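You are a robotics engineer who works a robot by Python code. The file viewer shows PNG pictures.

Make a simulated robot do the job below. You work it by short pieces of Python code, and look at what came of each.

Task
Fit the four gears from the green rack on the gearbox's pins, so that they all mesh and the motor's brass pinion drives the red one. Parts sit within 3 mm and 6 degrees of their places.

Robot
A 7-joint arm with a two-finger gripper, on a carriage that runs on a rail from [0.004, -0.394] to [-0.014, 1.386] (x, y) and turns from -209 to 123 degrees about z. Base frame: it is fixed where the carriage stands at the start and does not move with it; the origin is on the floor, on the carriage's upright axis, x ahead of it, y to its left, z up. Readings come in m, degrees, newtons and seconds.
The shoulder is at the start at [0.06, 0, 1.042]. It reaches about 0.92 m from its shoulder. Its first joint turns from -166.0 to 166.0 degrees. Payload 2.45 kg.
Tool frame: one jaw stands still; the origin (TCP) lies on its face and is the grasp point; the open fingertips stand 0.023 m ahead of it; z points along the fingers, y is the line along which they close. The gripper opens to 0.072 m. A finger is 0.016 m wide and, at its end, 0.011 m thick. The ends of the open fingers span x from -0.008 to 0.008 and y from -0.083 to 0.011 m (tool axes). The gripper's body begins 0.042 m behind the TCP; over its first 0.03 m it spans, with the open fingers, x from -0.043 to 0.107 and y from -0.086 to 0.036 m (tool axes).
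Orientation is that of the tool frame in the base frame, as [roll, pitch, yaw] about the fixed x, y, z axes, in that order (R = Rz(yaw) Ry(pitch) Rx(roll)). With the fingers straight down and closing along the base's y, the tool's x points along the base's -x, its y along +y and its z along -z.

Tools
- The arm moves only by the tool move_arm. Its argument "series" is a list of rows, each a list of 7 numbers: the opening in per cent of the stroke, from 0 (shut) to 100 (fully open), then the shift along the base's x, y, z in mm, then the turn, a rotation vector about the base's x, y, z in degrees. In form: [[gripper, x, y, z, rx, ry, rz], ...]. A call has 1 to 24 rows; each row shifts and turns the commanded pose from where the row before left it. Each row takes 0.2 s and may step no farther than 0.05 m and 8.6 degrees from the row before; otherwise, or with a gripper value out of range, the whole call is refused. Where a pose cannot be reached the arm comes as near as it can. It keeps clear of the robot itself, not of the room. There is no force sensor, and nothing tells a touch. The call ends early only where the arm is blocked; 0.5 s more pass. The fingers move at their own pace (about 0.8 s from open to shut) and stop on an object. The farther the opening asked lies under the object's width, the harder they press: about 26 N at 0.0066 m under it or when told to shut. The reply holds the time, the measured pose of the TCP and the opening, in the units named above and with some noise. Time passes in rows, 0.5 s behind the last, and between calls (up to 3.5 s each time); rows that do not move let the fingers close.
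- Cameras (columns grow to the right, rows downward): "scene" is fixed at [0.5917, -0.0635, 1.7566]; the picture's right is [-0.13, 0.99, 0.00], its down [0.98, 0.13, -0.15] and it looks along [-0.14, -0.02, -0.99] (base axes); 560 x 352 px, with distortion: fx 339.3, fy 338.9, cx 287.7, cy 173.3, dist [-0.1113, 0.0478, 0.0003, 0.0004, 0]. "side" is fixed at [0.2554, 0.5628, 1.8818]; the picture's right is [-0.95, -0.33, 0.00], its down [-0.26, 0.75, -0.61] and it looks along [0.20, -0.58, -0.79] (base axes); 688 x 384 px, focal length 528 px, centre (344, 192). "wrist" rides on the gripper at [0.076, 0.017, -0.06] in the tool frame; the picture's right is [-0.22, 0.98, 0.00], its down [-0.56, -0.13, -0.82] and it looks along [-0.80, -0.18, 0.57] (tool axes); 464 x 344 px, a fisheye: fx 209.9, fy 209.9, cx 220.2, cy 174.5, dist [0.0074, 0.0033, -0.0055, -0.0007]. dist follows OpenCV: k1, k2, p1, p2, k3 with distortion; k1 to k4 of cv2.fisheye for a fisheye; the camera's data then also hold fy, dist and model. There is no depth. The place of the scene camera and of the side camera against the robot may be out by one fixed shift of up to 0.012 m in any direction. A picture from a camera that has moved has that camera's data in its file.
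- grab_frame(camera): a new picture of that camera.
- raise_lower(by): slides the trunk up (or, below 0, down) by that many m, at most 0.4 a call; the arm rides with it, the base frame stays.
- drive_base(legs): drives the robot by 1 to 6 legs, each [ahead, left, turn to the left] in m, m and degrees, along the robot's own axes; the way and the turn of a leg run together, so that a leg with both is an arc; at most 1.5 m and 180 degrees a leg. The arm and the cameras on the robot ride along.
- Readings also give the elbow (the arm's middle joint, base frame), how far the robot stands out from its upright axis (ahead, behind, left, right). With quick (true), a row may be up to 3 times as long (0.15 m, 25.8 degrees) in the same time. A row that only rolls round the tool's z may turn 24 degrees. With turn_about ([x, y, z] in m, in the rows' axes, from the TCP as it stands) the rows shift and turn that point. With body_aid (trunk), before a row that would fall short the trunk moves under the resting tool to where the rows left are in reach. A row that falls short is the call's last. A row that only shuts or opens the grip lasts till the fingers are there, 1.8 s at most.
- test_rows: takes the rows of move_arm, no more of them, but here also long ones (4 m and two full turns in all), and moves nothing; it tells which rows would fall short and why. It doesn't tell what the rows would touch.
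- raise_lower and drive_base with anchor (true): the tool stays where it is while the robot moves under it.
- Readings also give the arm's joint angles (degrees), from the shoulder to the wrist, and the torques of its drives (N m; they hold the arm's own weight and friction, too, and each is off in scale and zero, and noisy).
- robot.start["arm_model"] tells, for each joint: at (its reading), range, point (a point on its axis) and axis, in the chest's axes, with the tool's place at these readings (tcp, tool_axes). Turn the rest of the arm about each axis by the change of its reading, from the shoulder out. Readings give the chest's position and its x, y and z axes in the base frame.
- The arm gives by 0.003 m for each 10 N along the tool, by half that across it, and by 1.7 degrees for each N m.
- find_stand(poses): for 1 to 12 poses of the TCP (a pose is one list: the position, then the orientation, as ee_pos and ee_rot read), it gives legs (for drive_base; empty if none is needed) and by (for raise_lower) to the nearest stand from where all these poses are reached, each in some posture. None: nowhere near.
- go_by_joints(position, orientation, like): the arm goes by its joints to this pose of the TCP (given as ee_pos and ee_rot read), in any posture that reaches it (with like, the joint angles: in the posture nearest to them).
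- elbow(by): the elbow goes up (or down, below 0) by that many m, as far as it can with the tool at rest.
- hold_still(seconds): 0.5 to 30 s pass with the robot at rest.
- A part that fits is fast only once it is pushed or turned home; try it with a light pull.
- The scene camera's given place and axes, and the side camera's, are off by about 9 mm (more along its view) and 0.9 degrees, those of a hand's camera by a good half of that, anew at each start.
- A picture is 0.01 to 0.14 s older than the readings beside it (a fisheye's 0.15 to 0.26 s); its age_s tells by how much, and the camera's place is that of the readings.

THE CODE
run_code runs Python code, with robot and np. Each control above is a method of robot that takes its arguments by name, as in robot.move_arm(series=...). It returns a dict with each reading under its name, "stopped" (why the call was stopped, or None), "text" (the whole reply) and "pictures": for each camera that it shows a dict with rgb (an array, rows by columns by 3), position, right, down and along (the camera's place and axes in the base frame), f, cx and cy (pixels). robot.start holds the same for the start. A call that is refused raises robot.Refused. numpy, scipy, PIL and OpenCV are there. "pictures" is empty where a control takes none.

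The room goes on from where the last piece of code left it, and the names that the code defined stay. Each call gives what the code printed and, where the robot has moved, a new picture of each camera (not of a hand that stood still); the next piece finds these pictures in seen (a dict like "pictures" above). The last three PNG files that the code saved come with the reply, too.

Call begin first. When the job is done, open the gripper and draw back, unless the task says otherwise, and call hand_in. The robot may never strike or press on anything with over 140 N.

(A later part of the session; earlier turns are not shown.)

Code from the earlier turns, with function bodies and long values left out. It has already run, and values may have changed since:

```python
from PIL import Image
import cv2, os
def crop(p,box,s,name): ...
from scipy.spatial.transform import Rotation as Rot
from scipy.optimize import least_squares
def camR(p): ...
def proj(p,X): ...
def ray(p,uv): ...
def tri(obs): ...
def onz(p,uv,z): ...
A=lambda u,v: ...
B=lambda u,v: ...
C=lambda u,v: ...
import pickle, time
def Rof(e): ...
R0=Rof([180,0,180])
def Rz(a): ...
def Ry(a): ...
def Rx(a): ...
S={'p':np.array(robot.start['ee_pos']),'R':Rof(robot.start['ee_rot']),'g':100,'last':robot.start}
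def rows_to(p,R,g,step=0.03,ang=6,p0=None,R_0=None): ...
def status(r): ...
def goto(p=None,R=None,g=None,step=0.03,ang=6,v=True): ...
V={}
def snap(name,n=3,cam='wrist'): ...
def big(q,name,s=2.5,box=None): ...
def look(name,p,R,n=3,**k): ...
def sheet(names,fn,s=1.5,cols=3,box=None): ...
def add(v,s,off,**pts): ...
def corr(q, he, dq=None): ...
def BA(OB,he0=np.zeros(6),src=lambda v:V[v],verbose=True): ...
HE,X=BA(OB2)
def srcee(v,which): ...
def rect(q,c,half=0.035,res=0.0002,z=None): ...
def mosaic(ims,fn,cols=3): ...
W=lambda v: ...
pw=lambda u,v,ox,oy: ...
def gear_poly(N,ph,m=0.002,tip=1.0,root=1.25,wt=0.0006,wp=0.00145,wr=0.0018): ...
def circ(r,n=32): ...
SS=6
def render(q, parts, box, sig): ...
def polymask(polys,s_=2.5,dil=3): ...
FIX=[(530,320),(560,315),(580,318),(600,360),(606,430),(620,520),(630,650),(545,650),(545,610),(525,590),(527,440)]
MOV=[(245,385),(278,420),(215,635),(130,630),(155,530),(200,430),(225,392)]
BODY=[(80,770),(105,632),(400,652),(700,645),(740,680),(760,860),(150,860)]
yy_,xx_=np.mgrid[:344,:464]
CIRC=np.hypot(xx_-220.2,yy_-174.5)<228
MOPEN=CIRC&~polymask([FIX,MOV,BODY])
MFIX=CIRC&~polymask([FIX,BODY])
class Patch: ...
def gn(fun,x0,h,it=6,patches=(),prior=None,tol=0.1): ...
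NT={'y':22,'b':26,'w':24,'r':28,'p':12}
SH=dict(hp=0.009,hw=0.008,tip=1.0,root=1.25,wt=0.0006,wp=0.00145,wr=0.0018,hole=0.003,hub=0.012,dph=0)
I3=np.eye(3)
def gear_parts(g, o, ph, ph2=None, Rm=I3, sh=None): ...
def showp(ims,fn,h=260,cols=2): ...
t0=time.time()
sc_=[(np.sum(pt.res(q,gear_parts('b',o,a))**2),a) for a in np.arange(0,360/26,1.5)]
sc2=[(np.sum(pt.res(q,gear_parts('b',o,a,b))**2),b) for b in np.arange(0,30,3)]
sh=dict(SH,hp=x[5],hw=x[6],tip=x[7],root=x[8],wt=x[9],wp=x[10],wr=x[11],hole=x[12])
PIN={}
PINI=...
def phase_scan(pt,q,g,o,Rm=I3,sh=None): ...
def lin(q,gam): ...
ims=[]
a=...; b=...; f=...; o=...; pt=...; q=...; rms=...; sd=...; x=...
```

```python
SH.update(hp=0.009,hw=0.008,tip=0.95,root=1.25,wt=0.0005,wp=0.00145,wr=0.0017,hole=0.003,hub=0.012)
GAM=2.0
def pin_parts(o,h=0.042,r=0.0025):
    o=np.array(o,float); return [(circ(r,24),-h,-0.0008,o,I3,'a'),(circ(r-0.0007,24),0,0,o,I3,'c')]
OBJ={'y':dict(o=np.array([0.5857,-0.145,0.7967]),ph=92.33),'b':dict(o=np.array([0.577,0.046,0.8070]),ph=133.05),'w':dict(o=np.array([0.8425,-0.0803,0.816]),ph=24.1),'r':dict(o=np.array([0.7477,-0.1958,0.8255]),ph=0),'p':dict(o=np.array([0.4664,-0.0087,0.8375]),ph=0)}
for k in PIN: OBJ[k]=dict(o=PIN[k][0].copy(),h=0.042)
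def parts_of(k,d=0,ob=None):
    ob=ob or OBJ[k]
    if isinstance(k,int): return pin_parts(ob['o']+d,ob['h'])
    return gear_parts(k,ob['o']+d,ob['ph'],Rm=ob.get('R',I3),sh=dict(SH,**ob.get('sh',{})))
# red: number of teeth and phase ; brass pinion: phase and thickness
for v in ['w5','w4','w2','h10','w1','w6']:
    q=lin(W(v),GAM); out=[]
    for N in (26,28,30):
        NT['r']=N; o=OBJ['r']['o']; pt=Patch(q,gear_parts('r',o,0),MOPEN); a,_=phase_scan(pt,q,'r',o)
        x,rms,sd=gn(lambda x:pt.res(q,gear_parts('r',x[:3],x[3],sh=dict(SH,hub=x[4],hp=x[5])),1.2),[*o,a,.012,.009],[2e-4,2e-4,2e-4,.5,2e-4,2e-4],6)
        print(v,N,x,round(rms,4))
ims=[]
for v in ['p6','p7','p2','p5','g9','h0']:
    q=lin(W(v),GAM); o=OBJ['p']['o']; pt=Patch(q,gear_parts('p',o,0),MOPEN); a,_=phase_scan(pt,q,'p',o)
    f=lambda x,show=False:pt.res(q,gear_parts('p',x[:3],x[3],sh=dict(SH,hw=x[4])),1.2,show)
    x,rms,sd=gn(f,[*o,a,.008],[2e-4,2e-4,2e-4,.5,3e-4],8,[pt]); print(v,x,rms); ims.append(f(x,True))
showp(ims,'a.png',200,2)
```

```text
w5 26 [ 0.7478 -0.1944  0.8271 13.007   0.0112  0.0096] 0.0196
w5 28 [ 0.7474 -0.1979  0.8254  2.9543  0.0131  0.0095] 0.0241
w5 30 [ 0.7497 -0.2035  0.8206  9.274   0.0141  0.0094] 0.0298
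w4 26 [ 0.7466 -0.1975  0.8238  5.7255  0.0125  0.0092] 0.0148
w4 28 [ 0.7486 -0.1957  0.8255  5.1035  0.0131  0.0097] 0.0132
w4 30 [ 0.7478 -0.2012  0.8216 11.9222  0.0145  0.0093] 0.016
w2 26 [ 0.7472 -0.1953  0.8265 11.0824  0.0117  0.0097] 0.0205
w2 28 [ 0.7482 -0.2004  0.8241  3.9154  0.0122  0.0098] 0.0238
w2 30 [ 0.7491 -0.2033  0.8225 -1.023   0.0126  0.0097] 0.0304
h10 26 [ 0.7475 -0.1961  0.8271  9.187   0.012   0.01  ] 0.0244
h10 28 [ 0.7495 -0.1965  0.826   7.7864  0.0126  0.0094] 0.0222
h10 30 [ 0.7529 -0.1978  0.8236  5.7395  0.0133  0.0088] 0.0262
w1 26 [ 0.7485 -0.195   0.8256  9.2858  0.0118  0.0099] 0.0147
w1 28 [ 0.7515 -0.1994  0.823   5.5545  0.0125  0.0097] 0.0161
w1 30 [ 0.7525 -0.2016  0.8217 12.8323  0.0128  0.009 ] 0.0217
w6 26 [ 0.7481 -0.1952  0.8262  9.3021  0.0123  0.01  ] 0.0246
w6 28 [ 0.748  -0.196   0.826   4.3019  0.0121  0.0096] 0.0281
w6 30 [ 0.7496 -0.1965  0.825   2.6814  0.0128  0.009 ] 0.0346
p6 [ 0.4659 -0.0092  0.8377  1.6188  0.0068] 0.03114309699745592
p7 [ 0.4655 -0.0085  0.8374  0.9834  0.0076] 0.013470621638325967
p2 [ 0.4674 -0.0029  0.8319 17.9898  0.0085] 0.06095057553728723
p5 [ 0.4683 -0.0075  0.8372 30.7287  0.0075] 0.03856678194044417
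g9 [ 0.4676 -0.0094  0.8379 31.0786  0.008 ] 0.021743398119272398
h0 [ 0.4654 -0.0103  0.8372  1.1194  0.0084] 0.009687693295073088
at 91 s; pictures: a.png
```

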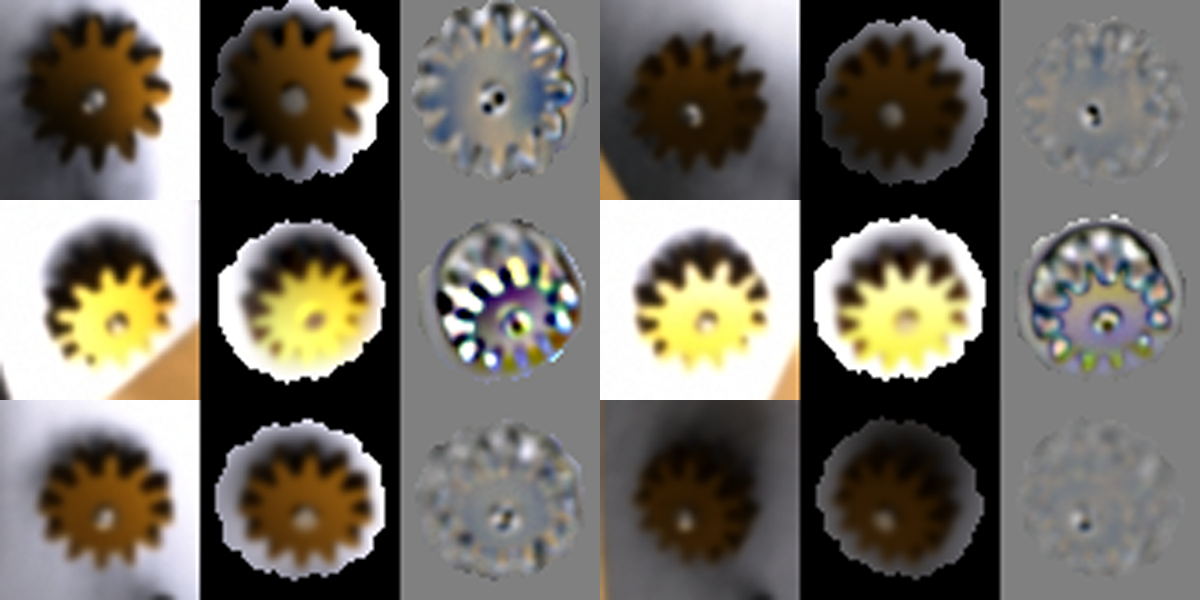

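```python
OBJ['p'].update(o=np.array([0.4662,-0.009,0.8375]),ph=1.1); OBJ['r']['sh']=dict(hp=0.0098,hub=0.012)
for v in ['w5','w4','w2','h10','w1','w6']:
    q=lin(W(v),GAM)
    for N in (26,27,28):
        NT['r']=N; o=OBJ['r']['o']; pt=Patch(q,gear_parts('r',o,0),MOPEN); best=[]
        for a in np.arange(4)*360/N/4:
            x,rms,sd=gn(lambda x:pt.res(q,gear_parts('r',x[:3],x[3],sh=dict(SH,hp=0.0098)),1.2),[*o,a],[2e-4,2e-4,2e-4,.5],5); best.append((rms,x.tolist()))
        print(v,N,round(min(best)[0],4),np.array(min(best)[1]))
```

```text
w5 26 0.0198 [ 0.7478 -0.1946  0.8272 -0.9146]
w5 27 0.018 [ 0.7471 -0.1958  0.8266  0.439 ]
w5 28 0.0228 [ 0.7468 -0.1976  0.8256  1.6877]
w4 26 0.0117 [ 0.7469 -0.1946  0.8254  8.5192]
w4 27 0.0118 [ 0.7475 -0.1958  0.8248  0.3339]
w4 28 0.0138 [ 0.748  -0.197   0.8242  5.2348]
w2 26 0.0206 [ 0.7473 -0.1958  0.8263 -2.7327]
w2 27 0.0209 [ 0.7477 -0.1981  0.8252 14.0493]
w2 28 0.024 [ 0.7479 -0.1997  0.8245  3.4751]
h10 26 0.0246 [ 0.7466 -0.1957  0.8276  9.1221]
h10 27 0.0215 [ 0.7477 -0.1963  0.8271 14.508 ]
h10 28 0.0233 [ 0.7494 -0.1968  0.8261  7.245 ]
w1 26 0.0149 [ 0.7489 -0.1955  0.8252  9.7143]
w1 27 0.0137 [ 0.7501 -0.1975  0.8241 14.1488]
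w1 28 0.0166 [ 0.7509 -0.1986  0.8236  5.4071]
w6 26 0.0245 [ 0.7487 -0.1958  0.8255  9.6739]
w6 27 0.0245 [ 0.7484 -0.1958  0.8259  0.7347]
w6 28 0.0281 [ 0.7486 -0.1961  0.8259  5.2004]
at 91 s; pictures: none, as the robot has not moved
```

```python
NT['r']=27; OBJ['r'].update(o=np.array([0.7477,-0.196,0.826]),ph=0.55)
def refpt(k,ob=None):
    ob=ob or OBJ[k]
    return ob['o']-np.array([0,0,ob['h']/2 if isinstance(k,int) else (0.002 if k=='p' else 0.007)])
def sil(q,parts,dil=2):
    m=np.zeros(q['img'].shape[:2],np.uint8)
    for p,z0,z1,o,Rm,k in parts:
        uv=proj(q,np.vstack([np.c_[p,np.full(len(p),z)]@Rm.T+o for z in (z0,z1)]))
        if np.ptp(uv,axis=0).max()<300: cv2.fillConvexPoly(m,cv2.convexHull(np.round(uv).astype(np.int32)),1)
    return cv2.dilate(m,np.ones((2*dil+1,2*dil+1),np.uint8))>0
def measure(q,k,mask,objs=None,search=True,ob=None):
    ob=ob or OBJ[k]; c=refpt(k,ob); d=c-q['position']; dist=np.linalg.norm(d); d/=dist
    if d@q['along']<0.3 or dist>0.34: return None
    e1=np.cross(d,[0,0,1.]); e1/=np.linalg.norm(e1); e2=np.cross(d,e1); E=np.stack([e1,e2],1)*dist/q['f']
    mk=mask.copy()
    for j in (objs if objs is not None else OBJ):
        if j!=k and (refpt(j)-q['position'])@q['along']>0.01 and (isinstance(j,int) or isinstance(k,int) or np.linalg.norm(refpt(j)-q['position'])<dist): mk&=~sil(q,parts_of(j),3)
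    pt=Patch(q,parts_of(k,0,ob),mk,sig=1.2,pad=5)
    if not pt.ok or pt.frac<0.55: return None
    f=lambda x,show=False:pt.res(q,parts_of(k,E@x,ob),None,show)
    x0=np.zeros(2)
    if search: x0=np.array(min((np.sum(f(np.array([a,b]))**2),a,b) for a in (-1.5,0,1.5) for b in (-1.5,0,1.5))[1:])
    x,rms,sd=gn(f,x0,[.3,.3],6,[pt])
    sd=np.hypot(sd,[0.15,0.8] if isinstance(k,int) else ([0.25,0.25] if k in 'pr' else [0.12,0.12]))
    c2=c+E@x; uv=proj(q,c2)[0]; Jm=np.stack([proj(q,c2+E[:,i])[0]-uv for i in (0,1)],1)
    return dict(uv=uv,L=np.diag(1/sd)@np.linalg.inv(Jm),x=x,sd=sd,rms=rms,im=f(x,True),dz=c[2]-ob['o'][2])
VIEWS=[v for v in V if v[0] in 'ghwp' and v not in('g0','g1','g2','g3')]
DQ={v:np.zeros(6) for v in VIEWS}
WQ=lambda v:corr(V[v],HE,DQ.get(v))
def measure_all(search=True):
    M={}
    for v in VIEWS:
        q=lin(WQ(v),GAM)
        for k in OBJ:
            if k=='w' and (v[0] in 'gh' or v=='w0'): continue
            m=measure(q,k,MOPEN,search=search)
            if m: M[(v,k)]=m
    return M
t0=time.time(); M=measure_all(); print(len(M),time.time()-t0)
from scipy.sparse import lil_matrix
def BA2(M,sp=0.0008,sr=0.15,src=lambda v:V[v],he0=None,upd=True):
    global HE
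    ks=list(OBJ); vs=[v for v in VIEWS if any((v,k) in M for k in ks)]
    sc=np.r_[[np.radians(sr)]*3,[sp]*3]
    def unpack(x): return x[:6],dict(zip(ks,x[6:6+3*len(ks)].reshape(-1,3))),dict(zip(vs,x[6+3*len(ks):].reshape(-1,6)))
    def res(x,det=False):
        he,Xo,dq=unpack(x); out=[]; D={}
        for v in vs:
            q=corr(src(v),he,dq[v]); kk=[k for k in ks if (v,k) in M]; uv=proj(q,[Xo[k]+[0,0,M[(v,k)]['dz']] for k in kk])
            for k,u in zip(kk,uv):
                e=M[(v,k)]['L']@(u-M[(v,k)]['uv']); D[(v,k)]=e*M[(v,k)]['sd']; out.append(e/np.sqrt(np.sqrt(1+e**2/2)))
            out.append(dq[v]/sc)
        return D if det else np.concatenate(out)
    x=np.r_[HE if he0 is None else he0,np.ravel([OBJ[k]['o'] for k in ks]),np.zeros(6*len(vs))]
    so=least_squares(res,x,x_scale=1e-3,max_nfev=12); he,Xo,dq=unpack(so.x); sd=np.sqrt(np.diag(np.linalg.inv(so.jac.T@so.jac)))
    Dq=np.array(list(dq.values()))
    print('cost',round(so.cost,1),'he',np.degrees(he[:3]),he[3:]*1e3,'sd',np.degrees(sd[:3]),sd[3:6]*1e3,'\n view rms',np.degrees(Dq[:,:3].std(0)),Dq[:,3:].std(0)*1e3)
    if upd:
        HE=he; DQ.update(dq)
        for k in ks: OBJ[k]['o']=Xo[k]
    for k in ks: print(' ',k,(Xo[k]*1e3).round(2).tolist(),end=';')
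    print(); return res(so.x,True)
D=BA2(M); print(np.median(np.abs(list(D.values())),0),time.time()-t0)
showp([M[k]['im'] for k in M if isinstance(k[1],int) and k[0][0]=='p'][:30],'a.png',150,4)
```

```text
149 23.68584680557251
cost 48.2 he [-0.0963 -0.0256 -0.308 ] [ 3.2993 -3.7603  2.7673] sd [0.0603 0.0758 0.0665] [0.2582 0.6089 0.5188] 
 view rms [0.0447 0.0556 0.0633] [0.3927 0.4855 0.3981]
  y [584.98, -143.47, 798.73];  b [577.3, 45.36, 807.76];  w [842.74, -80.86, 816.13];  r [748.29, -195.24, 826.43];  p [467.11, -7.99, 840.06];  1 [483.4, -37.78, 870.25];  2 [468.33, -72.7, 870.28];  3 [484.52, -104.94, 869.87];  4 [470.19, -141.18, 870.22];
[0.0433 0.0576] 31.628901958465576
at 91 s; pictures: a.png
```

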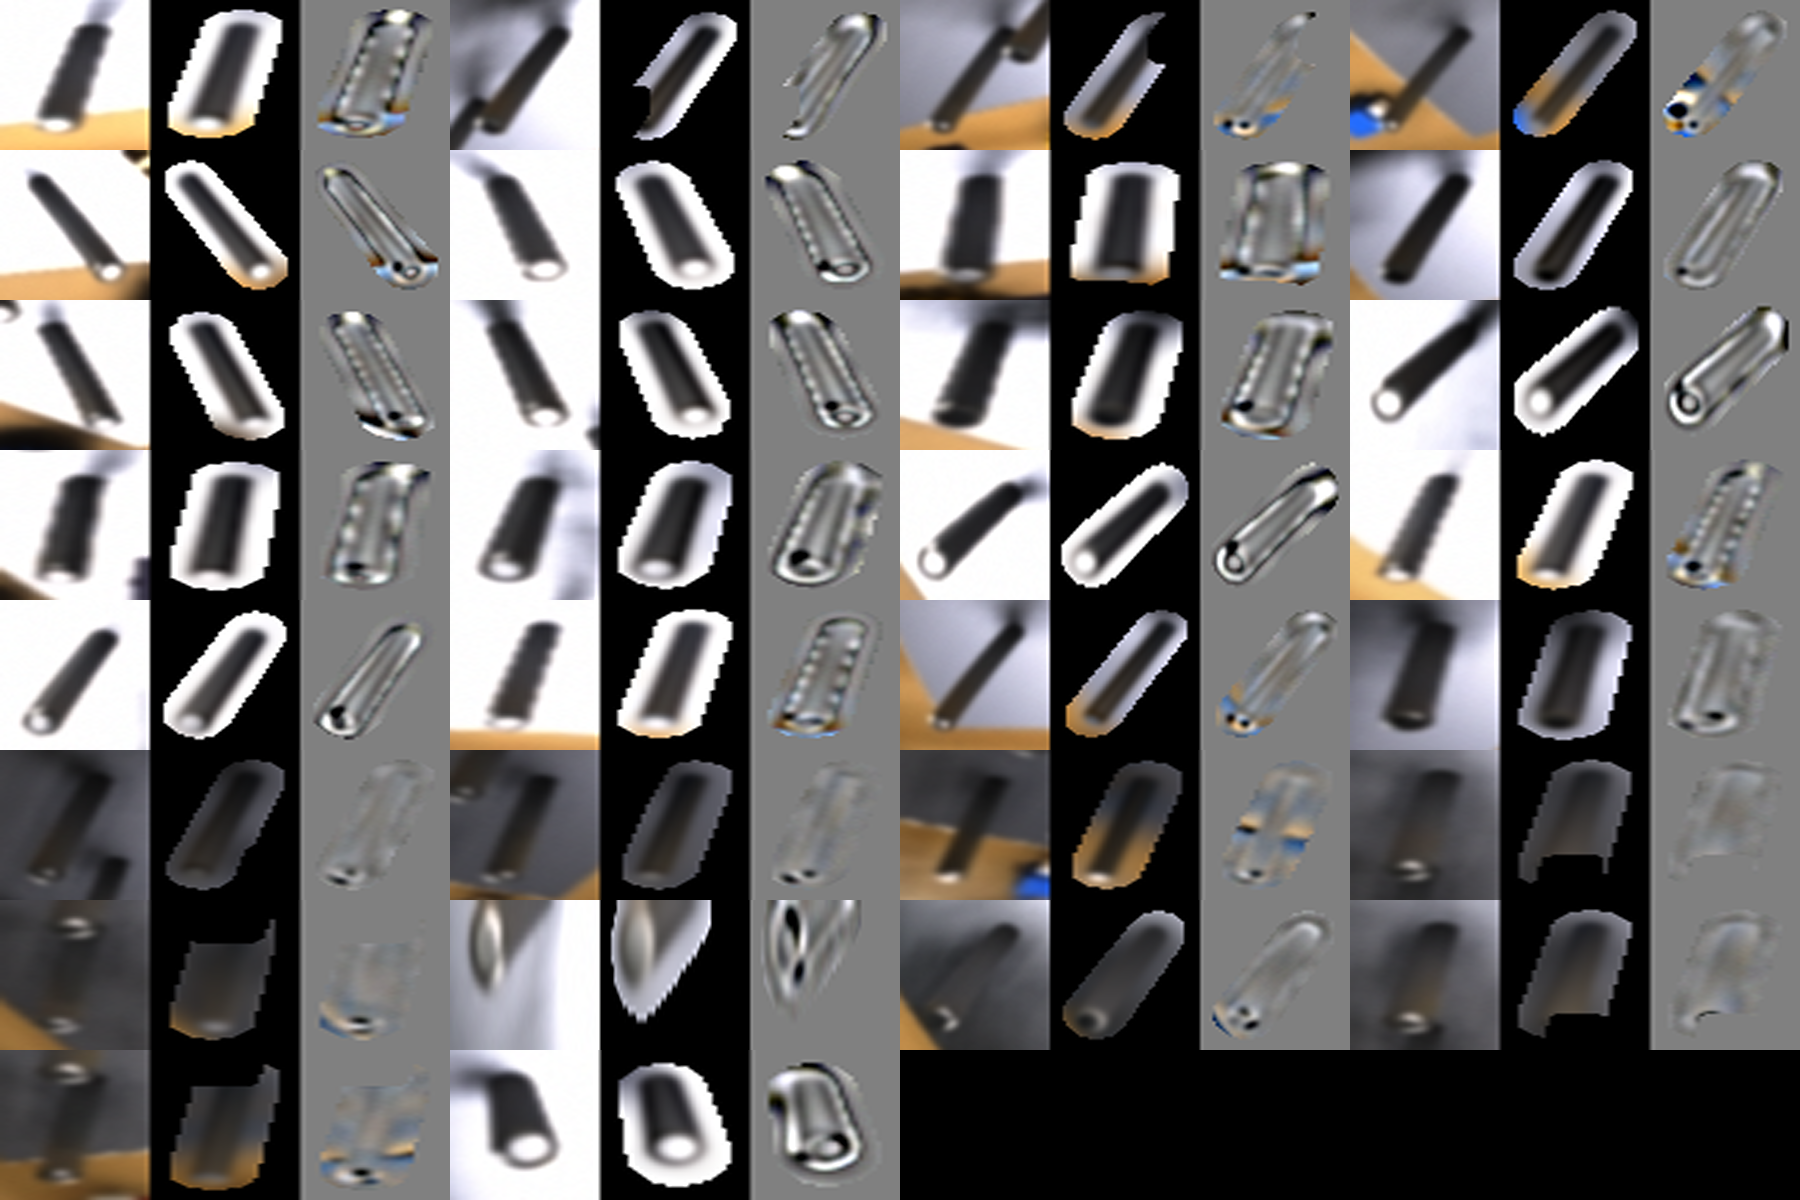

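```python
M=measure_all(False); M.pop(('p8',1),None)
D=BA2(M,sp=0.0006,sr=0.1); print(np.median(np.abs(list(D.values())),0))
print({k:D[k].round(1).tolist() for k in D if abs(D[k][0])>0.4 or abs(D[k][1])>(1.5 if isinstance(k[1],int) else 0.5)})
ch=['p',1,2,3,4]; print([round(np.linalg.norm((OBJ[a]['o']-OBJ[b]['o'])[:2])*1e3,2) for a,b in zip(ch,ch[1:])])
HEs={}
for wh in ('ee','cmd'):
    print(wh); BA2(M,sp=0.0007,sr=0.12,src=lambda v:srcee(v,wh),upd=False)
rows=[]
for v in VIEWS:
    q=WQ(v); n=sum((v,k) in M for k in OBJ)
    a=q['cmd_R'].T@(q['position']-q['cmd_p']); b=q['ee_R'].T@(q['position']-q['ee_pos'])
    rows.append((v,n,a,b))
ma=np.mean([r[2] for r in rows if r[1]>=4],0); mb=np.mean([r[3] for r in rows if r[1]>=4],0); print(ma,mb)
for v,n,a,b in rows:
    if n>=4: print(v,n,'true-cmd',(V[v]['cmd_R']@(a-mb)*1e3).round(1),'true-ee',(V[v]['cmd_R']@(b-mb)*1e3).round(1),'true-cam',(DQ[v][3:]*1e3).round(1))
```

```text
cost 65.4 he [-0.099  -0.0127 -0.2812] [ 3.3439 -3.8116  2.7993] sd [0.0481 0.0579 0.051 ] [0.2025 0.4617 0.3901] 
 view rms [0.0399 0.0395 0.0509] [0.3914 0.4722 0.3803]
  y [585.01, -143.5, 798.74];  b [577.28, 45.37, 807.68];  w [842.9, -80.83, 815.82];  r [748.38, -195.3, 826.35];  p [467.04, -7.98, 840.11];  1 [483.4, -37.8, 870.2];  2 [468.31, -72.73, 870.23];  3 [484.48, -104.97, 869.95];  4 [470.18, -141.25, 870.28];
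[0.039  0.0621]
{('h6', 3): [0.5, -0.9], ('p7', 2): [1.2, 0.9], ('p8', 'r'): [0.5, 0.1], ('p8', 4): [-0.2, 1.6]}
[np.float64(34.01), np.float64(38.04), np.float64(36.07), np.float64(39.0)]
ee
cost 58.2 he [-0.0856  0.0161 -0.333 ] [ 3.7703 -3.3309  2.3786] sd [0.0528 0.0657 0.0578] [0.2291 0.5312 0.4508] 
 view rms [0.0506 0.0483 0.0638] [0.4749 0.4736 0.4397]
  y [585.1, -142.95, 799.81];  b [577.5, 45.91, 809.0];  w [841.73, -80.27, 818.77];  r [748.27, -194.95, 827.88];  p [467.29, -7.18, 841.23];  1 [483.61, -37.03, 871.33];  2 [468.48, -71.99, 871.3];  3 [484.61, -104.28, 871.01];  4 [470.3, -140.64, 871.21];
cmd
cost 59.8 he [-0.0779  0.1444 -0.316 ] [ 3.8778 -4.0501  2.5789] sd [0.0533 0.066  0.0582] [0.2296 0.5349 0.454 ] 
 view rms [0.0525 0.0596 0.0794] [0.3871 0.3    0.3773]
  y [584.54, -142.47, 799.6];  b [576.84, 46.73, 808.65];  w [840.87, -79.15, 818.78];  r [747.89, -194.23, 827.68];  p [466.38, -6.82, 841.38];  1 [482.8, -36.69, 871.41];  2 [467.67, -71.68, 871.49];  3 [483.9, -103.93, 871.14];  4 [469.58, -140.22, 871.46];
[ 0.0749  0.0196 -0.0528] [ 0.0751  0.0197 -0.0539]
g4 5 true-cmd [ 0.9 -0.8 -0.3] true-ee [-1.1 -0.1 -0.8] true-cam [-0.5  0.1  0.2]
g5 6 true-cmd [ 0.3 -0.6 -0.9] true-ee [-0.6  0.1 -0.2] true-cam [-0.2  0.1 -0.5]
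g6 5 true-cmd [-0.1 -1.3 -0.9] true-ee [-1.  -1.6  1.2] true-cam [-0.   0.7  0.3]
g7 6 true-cmd [ 0.7  0.  -1.2] true-ee [ 0.6 -0.7  0.4] true-cam [-0.1  1.1  0. ]
g8 5 true-cmd [ 1.8  0.1 -1.9] true-ee [ 0.3 -0.1  0.4] true-cam [-0.6  0.1 -0. ]
g9 5 true-cmd [ 0.7 -0.6 -1.4] true-ee [-0.5 -0.1 -0.3] true-cam [-0.7 -0.2 -0.6]
g10 5 true-cmd [ 1.5 -1.4 -1.7] true-ee [ 0.2 -0.7 -0.2] true-cam [-0.3 -0.4  0.1]
h0 4 true-cmd [ 0.4 -0.6 -1.4] true-ee [ 0.5 -0.8  1.1] true-cam [0.2 0.  0.2]
h3 4 true-cmd [ 0.2 -1.4 -0.7] true-ee [-0.6  0.7 -0.3] true-cam [ 0.5  0.  -0.4]
h6 4 true-cmd [ 0.5 -0.8 -1. ] true-ee [ 0.  -1.2  0. ] true-cam [0.2 0.  0.7]
h8 4 true-cmd [-0.5 -0.9 -1.3] true-ee [-0.3 -0.2 -0.5] true-cam [-0.1 -0.5 -0.1]
p0 7 true-cmd [ 0.5 -0.1 -1. ] true-ee [-1.3 -0.8 -0.2] true-cam [-0.4  0.2 -0.1]
p1 7 true-cmd [ 0.9 -0.5 -1.4] true-ee [-0.2 -1.5 -0.6] true-cam [-0.3 -0.1  0.4]
p2 7 true-cmd [-0.  -1.  -1.6] true-ee [ 0.1 -0.9 -0. ] true-cam [ 1.1  0.1 -0.3]
p3 6 true-cmd [-0.1 -1.2 -0.3] true-ee [-0.5  0.6  0.6] true-cam [ 0.3 -0.6  0.1]
p4 4 true-cmd [-0.1 -1.4 -0.7] true-ee [-0.8  0.  -0.4] true-cam [-0.1 -0.4  0.6]
p5 6 true-cmd [ 0.  -0.4 -1.4] true-ee [-0.3  0.3 -0.1] true-cam [-0.  -0.1  0.7]
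p6 6 true-cmd [ 0.8 -0.6 -0.9] true-ee [ 0.6 -0.6 -0.3] true-cam [ 0.4  0.3 -0.2]
p7 4 true-cmd [ 0.6 -0.6 -1.2] true-ee [ 0.6 -0.6 -0.1] true-cam [-0.1  0.2  0.1]
p8 5 true-cmd [ 0.4 -0.9 -1.5] true-ee [ 0.4 -0.2 -0.8] true-cam [ 0.1  0.4 -0.1]
p9 4 true-cmd [-0.2  0.3 -0.7] true-ee [0.4 0.2 0.3] true-cam [ 0.5 -0.5 -0.8]
p10 7 true-cmd [ 0.7  0.1 -1.9] true-ee [ 0.  -0.1 -0.1] true-cam [-0.   0.6  0.1]
p11 5 true-cmd [ 0.4  0.6 -1.7] true-ee [ 1.1 -1.   0.3] true-cam [-0.5 -0.2 -0.1]
at 91 s; pictures: none, as the robot has not moved
```

```python
good=[r[0] for r in rows if r[1]>=4]
TC=mb.copy(); RC=Rot.from_matrix([camR(WQ(v))@V[v]['ee_R'] for v in good]).mean().as_matrix()  # rows: camera axes in tool frame
print(TC,RC)
def toolcam(q):
    o=dict(q); o.update(position=TC.copy(),right=RC[0],down=RC[1],along=RC[2]); return o
def tool_pose(q):
    R=camR(q).T@RC; return q['position']-R@TC,R
def cam_at(q,p,R):
    o=dict(q); M_=RC@R.T; o.update(position=p+R@TC,right=M_[0],down=M_[1],along=M_[2]); return o
def overlay(q,lines,fn,box,s_):
    im=np.array(Image.fromarray(q['rgb']).crop(box).resize((int((box[2]-box[0])*s_),int((box[3]-box[1])*s_)),Image.BICUBIC))
    for L,col in lines:
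        L=np.array(L,float); Ld=np.vstack([np.linspace(a,b,6) for a,b in zip(L[:-1],L[1:])])
        uv=(proj(q,Ld)-box[:2]+.5)*s_-.5; cv2.polylines(im,[np.round(uv*16).astype(np.int32)],False,col,1,cv2.LINE_AA,4)
    if fn: Image.fromarray(im).save(fn)
    return im
def fingers(w):
    L=[]
    for y0,y1 in ((0,0.011),(-w,-w-0.011)):
        L+=[([[.008,y0,-.03],[.008,y0,.023],[-.008,y0,.023],[-.008,y0,-.03]],(0,255,0)),([[.008,y0,.023],[.008,y1,.023],[.008,y1,0]],(255,0,0))]
    return L
overlay(toolcam(V['w1']),fingers(0.0718),'a.png',(40,110,270,270),7)
overlay(toolcam(V['p3']),fingers(0.0718),'b.png',(190,110,270,200),12)
```

```text
[ 0.0751  0.0197 -0.0539] [[-0.2199  0.9755 -0.004 ]
 [-0.5607 -0.1298 -0.8178]
 [-0.7982 -0.1776  0.5756]]
at 91 s; pictures: a.png, b.png
```

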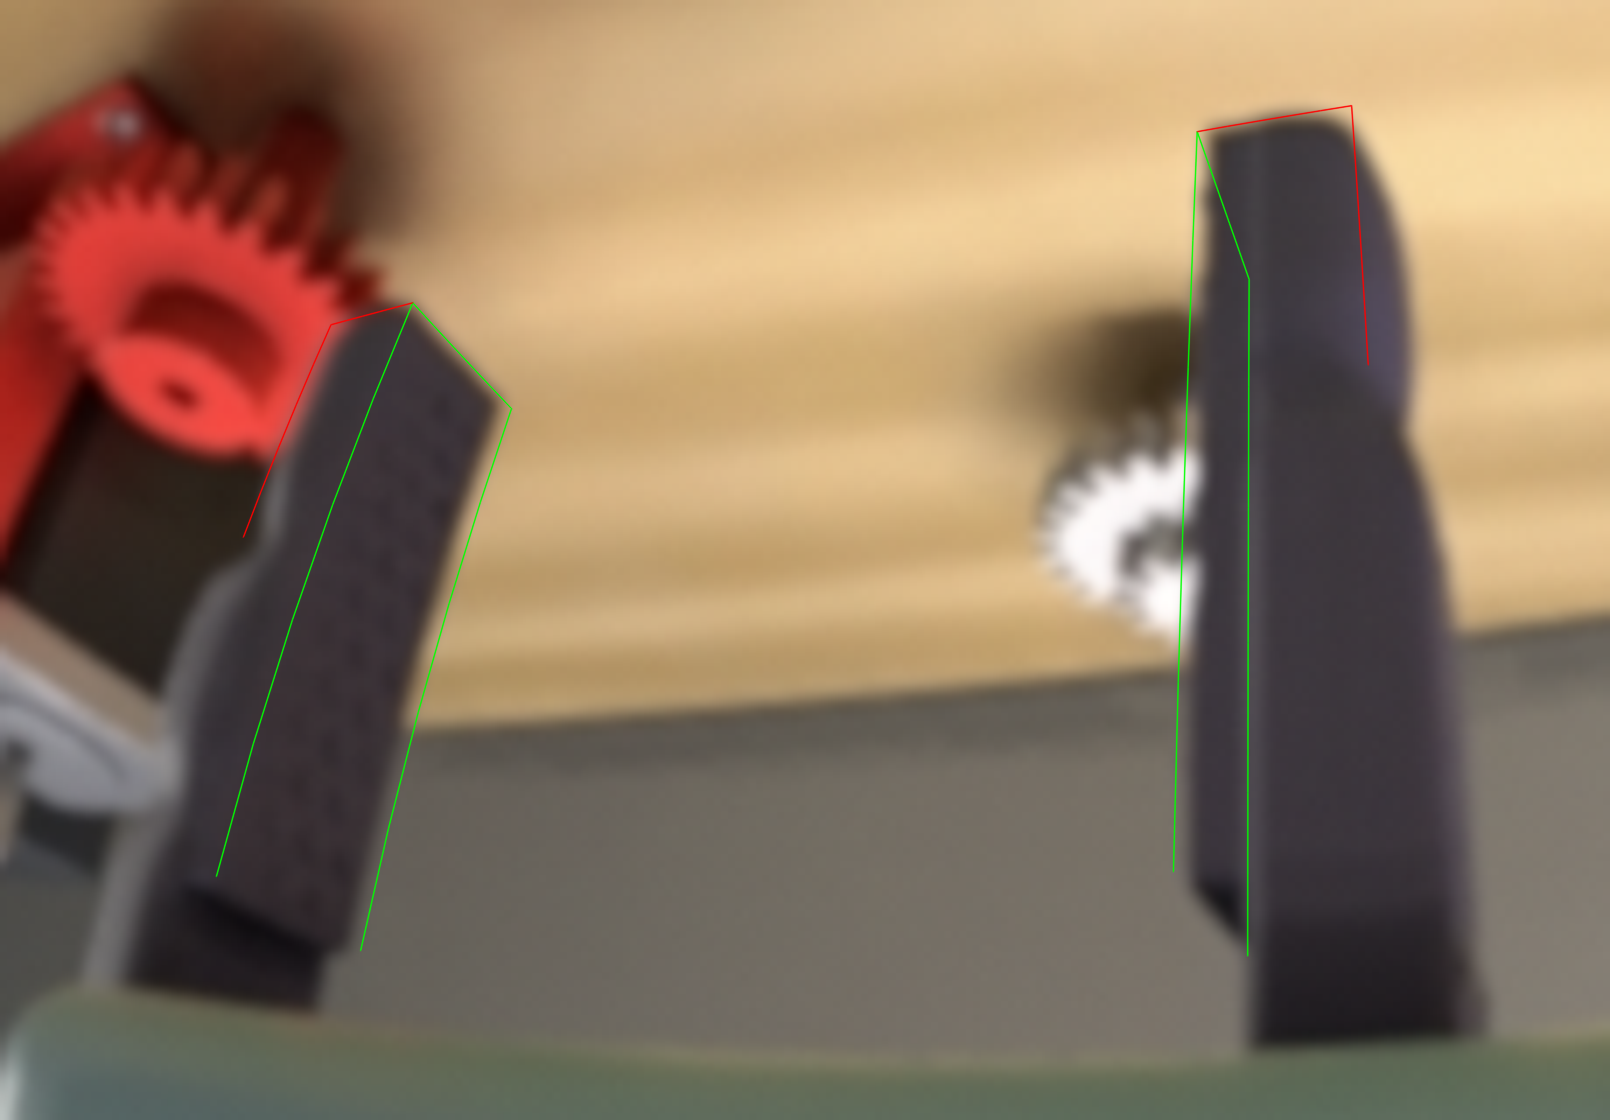

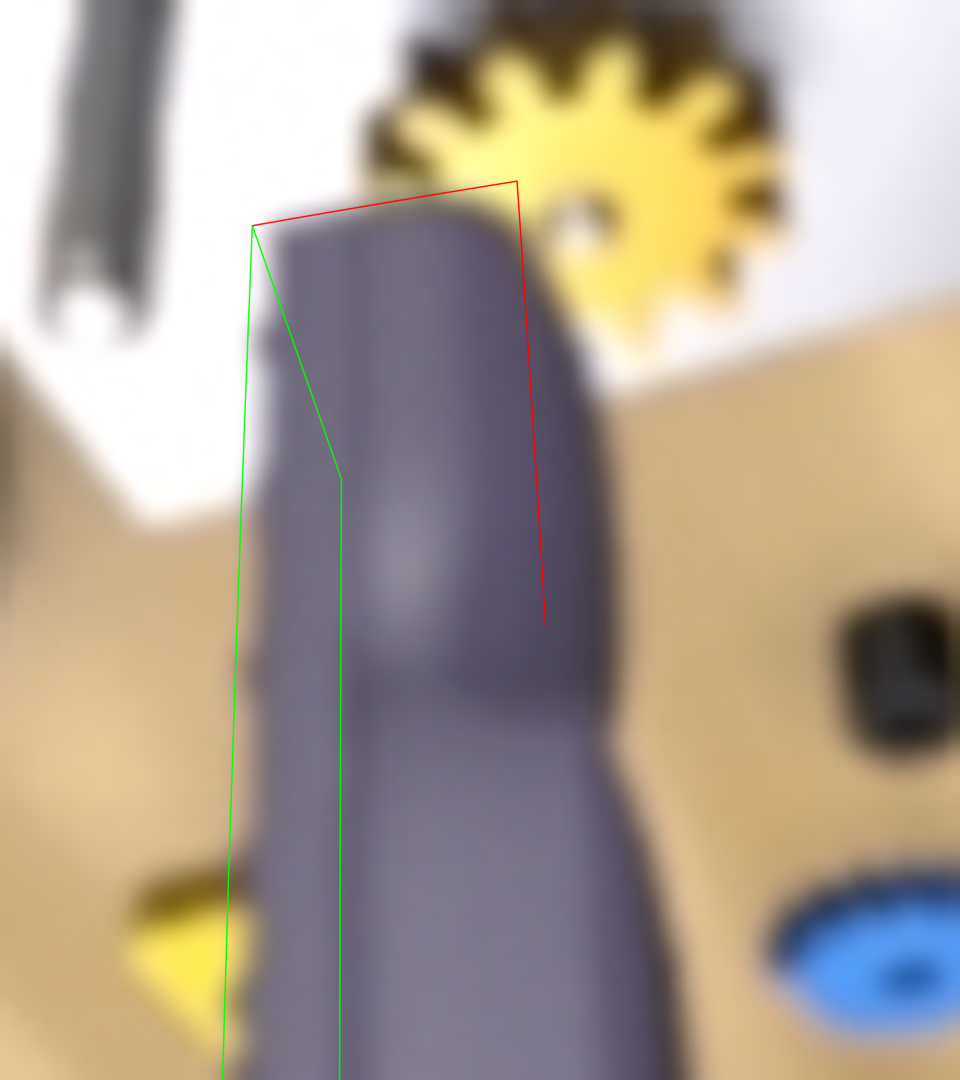

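```python
BIAS=np.array([0.0004,-0.0006,-0.0012])
def fmask(w,dil=2):
    q=toolcam(V['w1']); m=np.zeros((344,464),np.uint8)
    prof=[(0.023,0.010),(0.010,0.0135),(-0.005,0.0145),(-0.02,0.017),(-0.05,0.019)]
    for (z0,t0),(z1,t1) in zip(prof,prof[1:]):
        pts=[[x,-w-t*e,z] for x in(-.008,.008) for z,t in((z0,t0),(z1,t1)) for e in (0,1)]
        cv2.fillConvexPoly(m,cv2.convexHull(np.round(proj(q,pts)).astype(np.int32)),1)
    m=cv2.dilate(m,cv2.getStructuringElement(cv2.MORPH_ELLIPSE,(2*dil+1,2*dil+1)))>0
    return MFIX&~m
def prior_cam(q):
    # blend of the command, the TCP reading and the camera's reading
    c=corr(q,HE); pc,Rc_=tool_pose(c)
    p=(pc+q['ee_pos']+(q['cmd_p']+BIAS))/3
    R=Rot.from_matrix([Rc_,q['ee_R']]).mean().as_matrix()
    return cam_at(q,p,R)
def shot(name,hold=0.6,n=3):
    S['last']=robot.hold_still(seconds=hold); q=snap(name,n); return q
def fit_gear(q,g,ob,mask,free='xyzp',sdz=None,it=7,show=False,scan=False,occl=()):
    # q: camera (linearised); ob: dict o, ph, R. free: x y z p(hase) t(ilt)
    sh=dict(SH,**OBJ[g].get('sh',{})); R0_=ob.get('R',I3); mk=mask.copy()
    for pr in occl: mk&=~sil(q,pr,2)
    pt=Patch(q,gear_parts(g,ob['o'],ob['ph'],Rm=R0_,sh=sh),mk,sig=1.2)
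    idx=[i for i,c in enumerate('xyzptt') if c in free]; h=np.array([2e-4,2e-4,2e-4,.4,.6,.6])
    base=np.r_[ob['o'],ob['ph'],0,0]
    def full(x): y=base.copy(); y[idx]=x; return y
    def f(x,show=False):
        y=full(x); return pt.res(q,gear_parts(g,y[:3],y[3],Rm=Rot.from_rotvec([y[4],y[5],0],degrees=True).as_matrix()@R0_,sh=sh),None,show)
    if scan:
        ip=idx.index(3); cand=[]
        for a in np.arange(-scan,scan+.1,1.5):
            x=base[idx].copy(); x[ip]+=a; cand.append((np.sum(f(x)**2),a))
        base[3]+=min(cand)[1]
    x,rms,sd=gn(f,base[idx],h[idx],it,[pt]); y=full(x)
    return dict(o=y[:3],ph=y[3],tilt=y[4:],R=Rot.from_rotvec([y[4],y[5],0],degrees=True).as_matrix()@R0_,rms=rms,sd=sd,im=f(x,True))
def grasp_tcp(o,R,hw,gap,depth):
    # gear top centre o lies at tool (0,-(hw+gap),0.023-depth)
    return np.array(o)-R@np.array([0,-(hw+gap),0.023-depth])
YAW=77.33; Rg=Rz(YAW)@R0
tg=grasp_tcp(OBJ['y']['o'],Rg,0.0137,0.003,0.008); print(tg)
goto([0.55,-0.15,0.94],R0,55)
goto([tg[0],tg[1],0.93],Rg)
ims=[]
for i,dz in enumerate([0.07,0.04,0.02]):
    goto(tg+[0,0,dz]-BIAS,Rg); q=shot(f'y{i}'); q=lin(prior_cam(q),GAM)
    r=fit_gear(q,'y',OBJ['y'],fmask(q['w'])); print(r['o']*1e3,r['ph'],r['rms']); ims.append(r['im'])
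showp(ims,'a.png',300,1)
```

```text
[ 0.5687 -0.1398  0.8137]
t 92.0 pos [0.5501, -0.1507, 0.9393] err mm [ 0.1 -0.7 -0.7] err deg [-0.   0.1  0. ] w 0.04 stopped None
t 95.0 pos [0.569, -0.1392, 0.9286] err mm [ 0.3  0.6 -1.4] err deg [-0.29  0.07  0.07] w 0.04 stopped None
t 95.9 pos [0.568, -0.1385, 0.8829] err mm [-0.3  0.7 -2. ] err deg [-0.2   0.04 -0.23] w 0.04 stopped None
[ 586.038  -143.0589  798.2148] 92.26576275904922 0.025107571125627347
t 97.1 pos [0.5667, -0.138, 0.853] err mm [-1.6  1.2 -1.9] err deg [-0.2   0.04 -0.23] w 0.04 stopped None
[ 585.6055 -142.4478  797.7929] 92.2770869145621 0.022345049701005284
t 98.3 pos [0.5673, -0.1378, 0.8326] err mm [-1.   1.4 -2.3] err deg [-0.2   0.04 -0.23] w 0.04 stopped None
[ 585.9645 -142.8994  798.2589] 92.25067690931347 0.02148047744083792
at 99 s; pictures: scene, wrist, side, a.png
```

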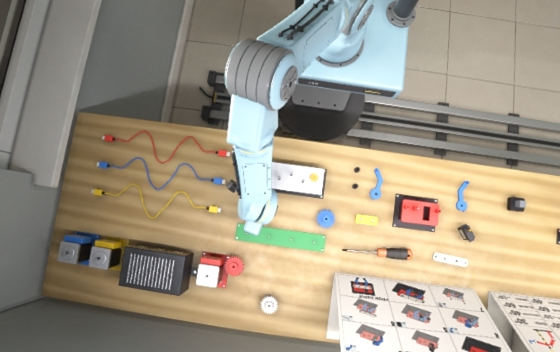

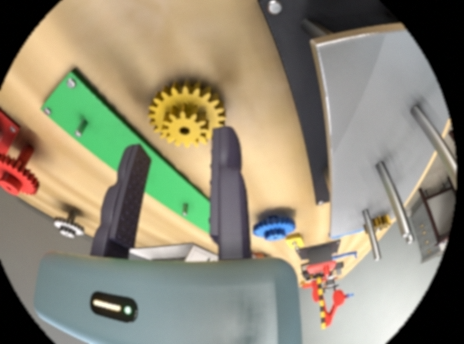

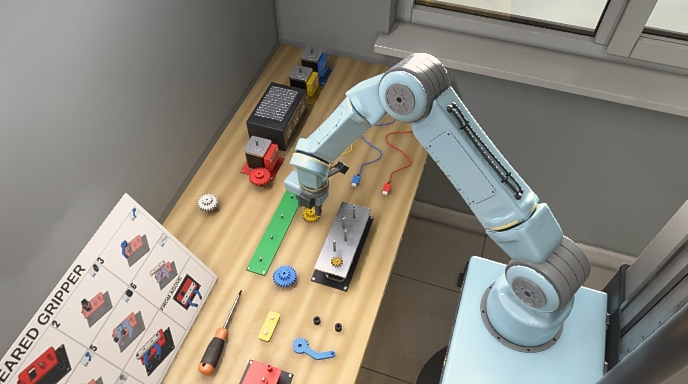

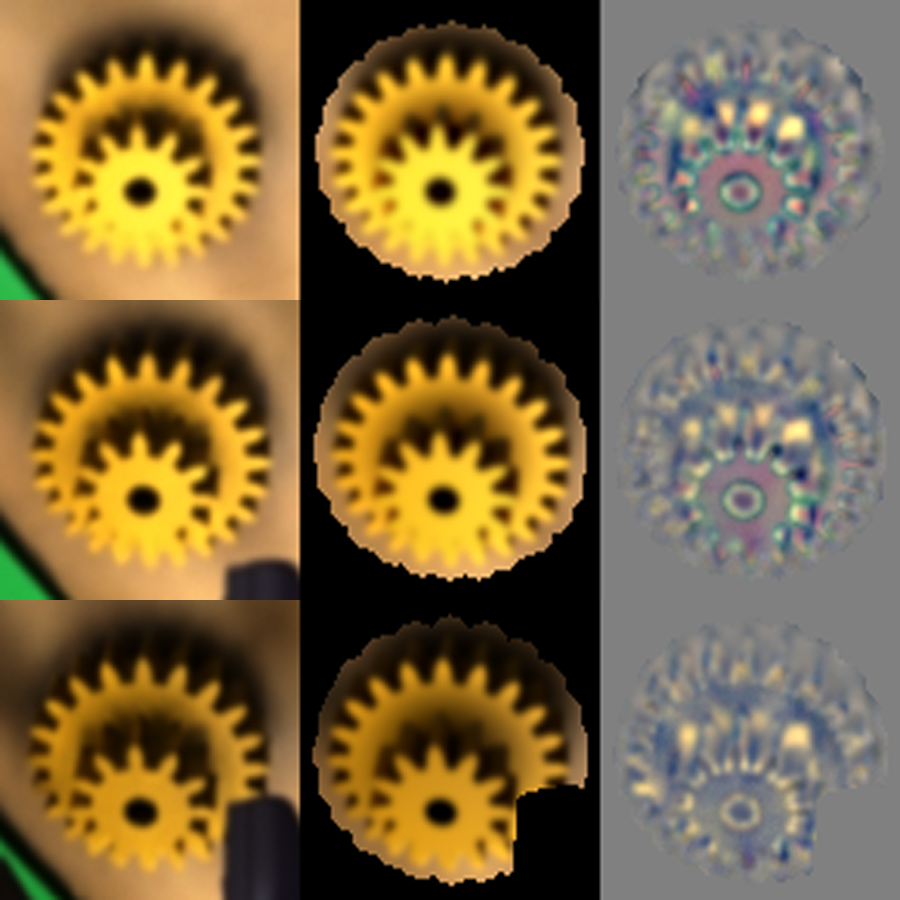

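```python
for v in ['y0','y1','y2']:
    VIEWS.append(v); DQ[v]=np.zeros(6); q=lin(WQ(v),GAM)
    for k in OBJ:
        m=measure(q,k,fmask(q['w']))
        if m: M[(v,k)]=m
    print(v,[k for k in OBJ if (v,k) in M])
D=BA2(M,sp=0.0005,sr=0.08)
for v in ['y0','y1','y2']:
    p,R=tool_pose(WQ(v)); print(v,((p-V[v]['cmd_p'])*1e3).round(2),{k:D[(v,k)].round(2).tolist() for k in OBJ if (v,k) in M})
# along-ray bias of free fits against the triangulated places
for (v,k) in M:
    if k in('y','b','w') and np.linalg.norm(WQ(v)['position']-OBJ[k]['o'])<0.19:
        q=lin(WQ(v),GAM); r=fit_gear(q,k,OBJ[k],fmask(q['w'])); d=OBJ[k]['o']-q['position']; n=np.linalg.norm(d)
        print(v,k,round(n,3),'along mm',round((r['o']-OBJ[k]['o'])@d/n*1e3,2),'ph',round(r['ph'],2),round(r['rms'],3))
```

```text
y0 ['y', 'b', 'r', 4]
y1 ['y', 'b', 'r', 4]
y2 ['y', 'b', 'r', 1, 4]
cost 97.4 he [-0.0943 -0.0191 -0.2714] [ 3.3158 -3.8272  2.8157] sd [0.0383 0.0479 0.0422] [0.167  0.3856 0.3173] 
 view rms [0.0365 0.0351 0.0423] [0.3862 0.4505 0.3639]
  y [585.04, -143.49, 798.8];  b [577.28, 45.35, 807.7];  w [842.83, -80.87, 815.74];  r [748.22, -195.02, 826.56];  p [467.04, -8.03, 840.13];  1 [483.37, -37.87, 870.27];  2 [468.32, -72.76, 870.27];  3 [484.5, -104.99, 870.0];  4 [470.19, -141.26, 870.44];
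y0 [-0.53  0.14 -2.05] {'y': [-0.01, 0.06], 'b': [-0.06, -0.01], 'r': [0.11, 0.05], 4: [1.24, 0.35]}
y1 [-1.1  -0.16 -1.65] {'y': [0.04, -0.07], 'b': [0.06, 0.07], 'r': [-0.08, 0.19], 4: [-0.13, -0.55]}
y2 [-0.48  0.4  -2.34] {'y': [-0.05, 0.05], 'b': [-0.08, -0.06], 'r': [0.14, -0.17], 1: [0.36, 0.25], 4: [0.0, 3.7]}
h0 b 0.184 along mm -0.11 ph 133.09 0.024
h1 b 0.157 along mm 0.99 ph 132.99 0.026
h2 b 0.164 along mm 0.31 ph 132.92 0.018
h4 y 0.182 along mm 0.73 ph 92.19 0.014
h5 y 0.173 along mm 0.32 ph 92.3 0.022
w3 w 0.15 along mm -1.45 ph 23.95 0.034
w5 y 0.182 along mm 1.31 ph 92.14 0.018
w5 w 0.185 along mm -0.43 ph 23.84 0.031
y0 y 0.161 along mm 1.14 ph 92.31 0.025
y1 y 0.137 along mm 0.95 ph 92.29 0.022
y2 y 0.121 along mm 1.2 ph 92.25 0.021
at 99 s; pictures: none, as the robot has not moved
```

```python
OBJ['y']['ph']=92.27; OBJ['b']['ph']=133.0; OBJ['w']['ph']=23.95
keys=['tip','root','wt','wp','wr','hp','hw','hole']; hs=[.05,.05,1e-4,1e-4,1e-4,2e-4,3e-4,1.5e-4]
for grp in ([('y0','y'),('y1','y'),('y2','y'),('h5','y'),('h4','y')],[('h1','b'),('h2','b'),('h0','b'),('p6','b')],[('w3','w'),('w5','w'),('w2','w')]):
    PS=[]
    for v,k in grp:
        q=lin(WQ(v),GAM); PS.append((q,k,Patch(q,parts_of(k),fmask(q['w']),sig=1.2)))
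    def f(x):
        sh=dict(SH,**dict(zip(keys,x))); return np.concatenate([pt.res(q,gear_parts(k,OBJ[k]['o'],OBJ[k]['ph'],sh=sh),x[-1]) for q,k,pt in PS])
    x,rms,sd=gn(f,[SH[k] for k in keys]+[1.2],hs+[.05],6,[p[2] for p in PS])
    print(dict(zip(keys+['sig'],np.round(x,5).tolist())),rms)
    sh=dict(zip(keys,x)); OBJ[grp[0][1]]['sh']=sh
    for v,k in grp:
        q=lin(WQ(v),GAM); r=fit_gear(q,k,OBJ[k],fmask(q['w']),'xyzpt'); r2=fit_gear(q,k,OBJ[k],fmask(q['w'])); d=OBJ[k]['o']-q['position']; n=np.linalg.norm(d)
        print(v,k,round(n,3),'along mm',round((r2['o']-OBJ[k]['o'])@d/n*1e3,2),round((r['o']-OBJ[k]['o'])@d/n*1e3,2),'ph',round(r['ph'],2),r['tilt'].round(2),round(r['rms'],3))
```

```text
{'tip': 0.83409, 'root': 1.33263, 'wt': 0.00051, 'wp': 0.00129, 'wr': 0.00145, 'hp': 0.00905, 'hw': 0.00857, 'hole': 0.00306, 'sig': 1.16925} 0.020795506771738602
y0 y 0.161 along mm 0.15 0.14 ph 92.21 [-0.07 -0.23] 0.025
y1 y 0.137 along mm -0.24 -0.05 ph 92.24 [ 0.02 -0.14] 0.021
y2 y 0.121 along mm 0.0 0.3 ph 92.01 [-0.37 -0.11] 0.02
h5 y 0.173 along mm 0.02 0.08 ph 92.21 [-0.16 -0.02] 0.02
h4 y 0.182 along mm 0.15 0.16 ph 92.28 [0.09 0.01] 0.014
{'tip': 0.84335, 'root': 1.23772, 'wt': 0.00061, 'wp': 0.00154, 'wr': 0.00171, 'hp': 0.00904, 'hw': 0.0074, 'hole': 0.00286, 'sig': 1.21587} 0.022754924565413625
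h1 b 0.157 along mm 0.03 0.16 ph 132.96 [-0.06  0.07] 0.025
h2 b 0.164 along mm 0.63 0.31 ph 132.93 [-0.19 -0.02] 0.019
h0 b 0.184 along mm -0.57 -0.21 ph 133.15 [-0.3  -0.05] 0.024
p6 b 0.191 along mm -0.14 -0.18 ph 133.1 [ 0.12 -0.04] 0.022
{'tip': 0.89802, 'root': 1.07412, 'wt': 0.00075, 'wp': 0.00165, 'wr': 0.00181, 'hp': 0.00894, 'hw': 0.00773, 'hole': 0.00272, 'sig': 0.92341} 0.02583488309944612
w3 w 0.15 along mm -0.54 -0.23 ph 23.95 [0.18 0.01] 0.032
w5 w 0.185 along mm -0.19 -0.79 ph 23.96 [ 0.12 -0.37] 0.029
w2 w 0.19 along mm 0.07 -0.08 ph 24.01 [-0.02 -0.39] 0.027
at 99 s; pictures: none, as the robot has not moved
```

```python
def in_tool(q,g,ob_t,free='xyzp',mask=None,scan=False):
    # fit in a gravity-like frame fixed to the tool: axes = R0 applied to tool axes, origin at the TCP
    qq=lin(cam_at(q,np.zeros(3),R0),GAM)
    return fit_gear(qq,g,ob_t,fmask(q['w']) if mask is None else mask,free,scan=scan)
def yaw_of(R): M_=R@R0.T; return np.degrees(np.arctan2(M_[1,0],M_[0,0]))
def to_tool(q,ob):
    p,R=tool_pose(prior_cam(q)); Q=R@R0.T
    return dict(o=Q.T@(ob['o']-p),ph=ob['ph']-yaw_of(R),R=I3)
def rel_move(d,**k):  # d in the tool-fixed upright frame
    return goto(S['p']+S['R']@R0.T@np.array(d),**k)
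def gear_rel(name,g,free='xyzp'):
    q=shot(name); r=in_tool(q,g,to_tool(q,OBJ[g]),free); print('in tool mm',(r['o']*1e3).round(2),'ph',round(r['ph'],2),'mod30',round(r['ph']%30,2),'tilt',r['tilt'].round(2),'rms',round(r['rms'],3),'w',q['w']); return r
r=in_tool(V['y2'],'y',to_tool(V['y2'],OBJ['y'])); print(r['o']*1e3,r['ph'])
want=np.array([0,-0.016,-0.015-0.006])
rel_move(r['o']-want,step=0.008); r=gear_rel('y3','y')
want=np.array([0,-0.0142,-0.0152])
rel_move(r['o']-want,step=0.003); r=gear_rel('y4','y')
showp([r['im']],'a.png',400,1); big('y4','b.png',6,(110,70,290,220))
```

```text
[ -0.293  -17.9834 -34.2296] 15.087275596396914
t 99.7 pos [0.57, -0.1391, 0.8214] err mm [-0.2  0.9 -0.3] err deg [-0.2   0.04 -0.23] w 0.04 stopped None
in tool mm [  0.58 -15.9  -21.44] ph 15.07 mod30 15.07 tilt [0. 0.] rms 0.02 w 0.04
t 101.1 pos [0.5708, -0.1399, 0.8145] err mm [-1.2 -0.1 -1. ] err deg [-0.2   0.04 -0.23] w 0.04 stopped None
in tool mm [  0.14 -14.45 -14.81] ph 16.32 mod30 16.32 tilt [0. 0.] rms 0.022 w 0.04
at 102 s; pictures: scene, wrist, side, a.png, b.png
```

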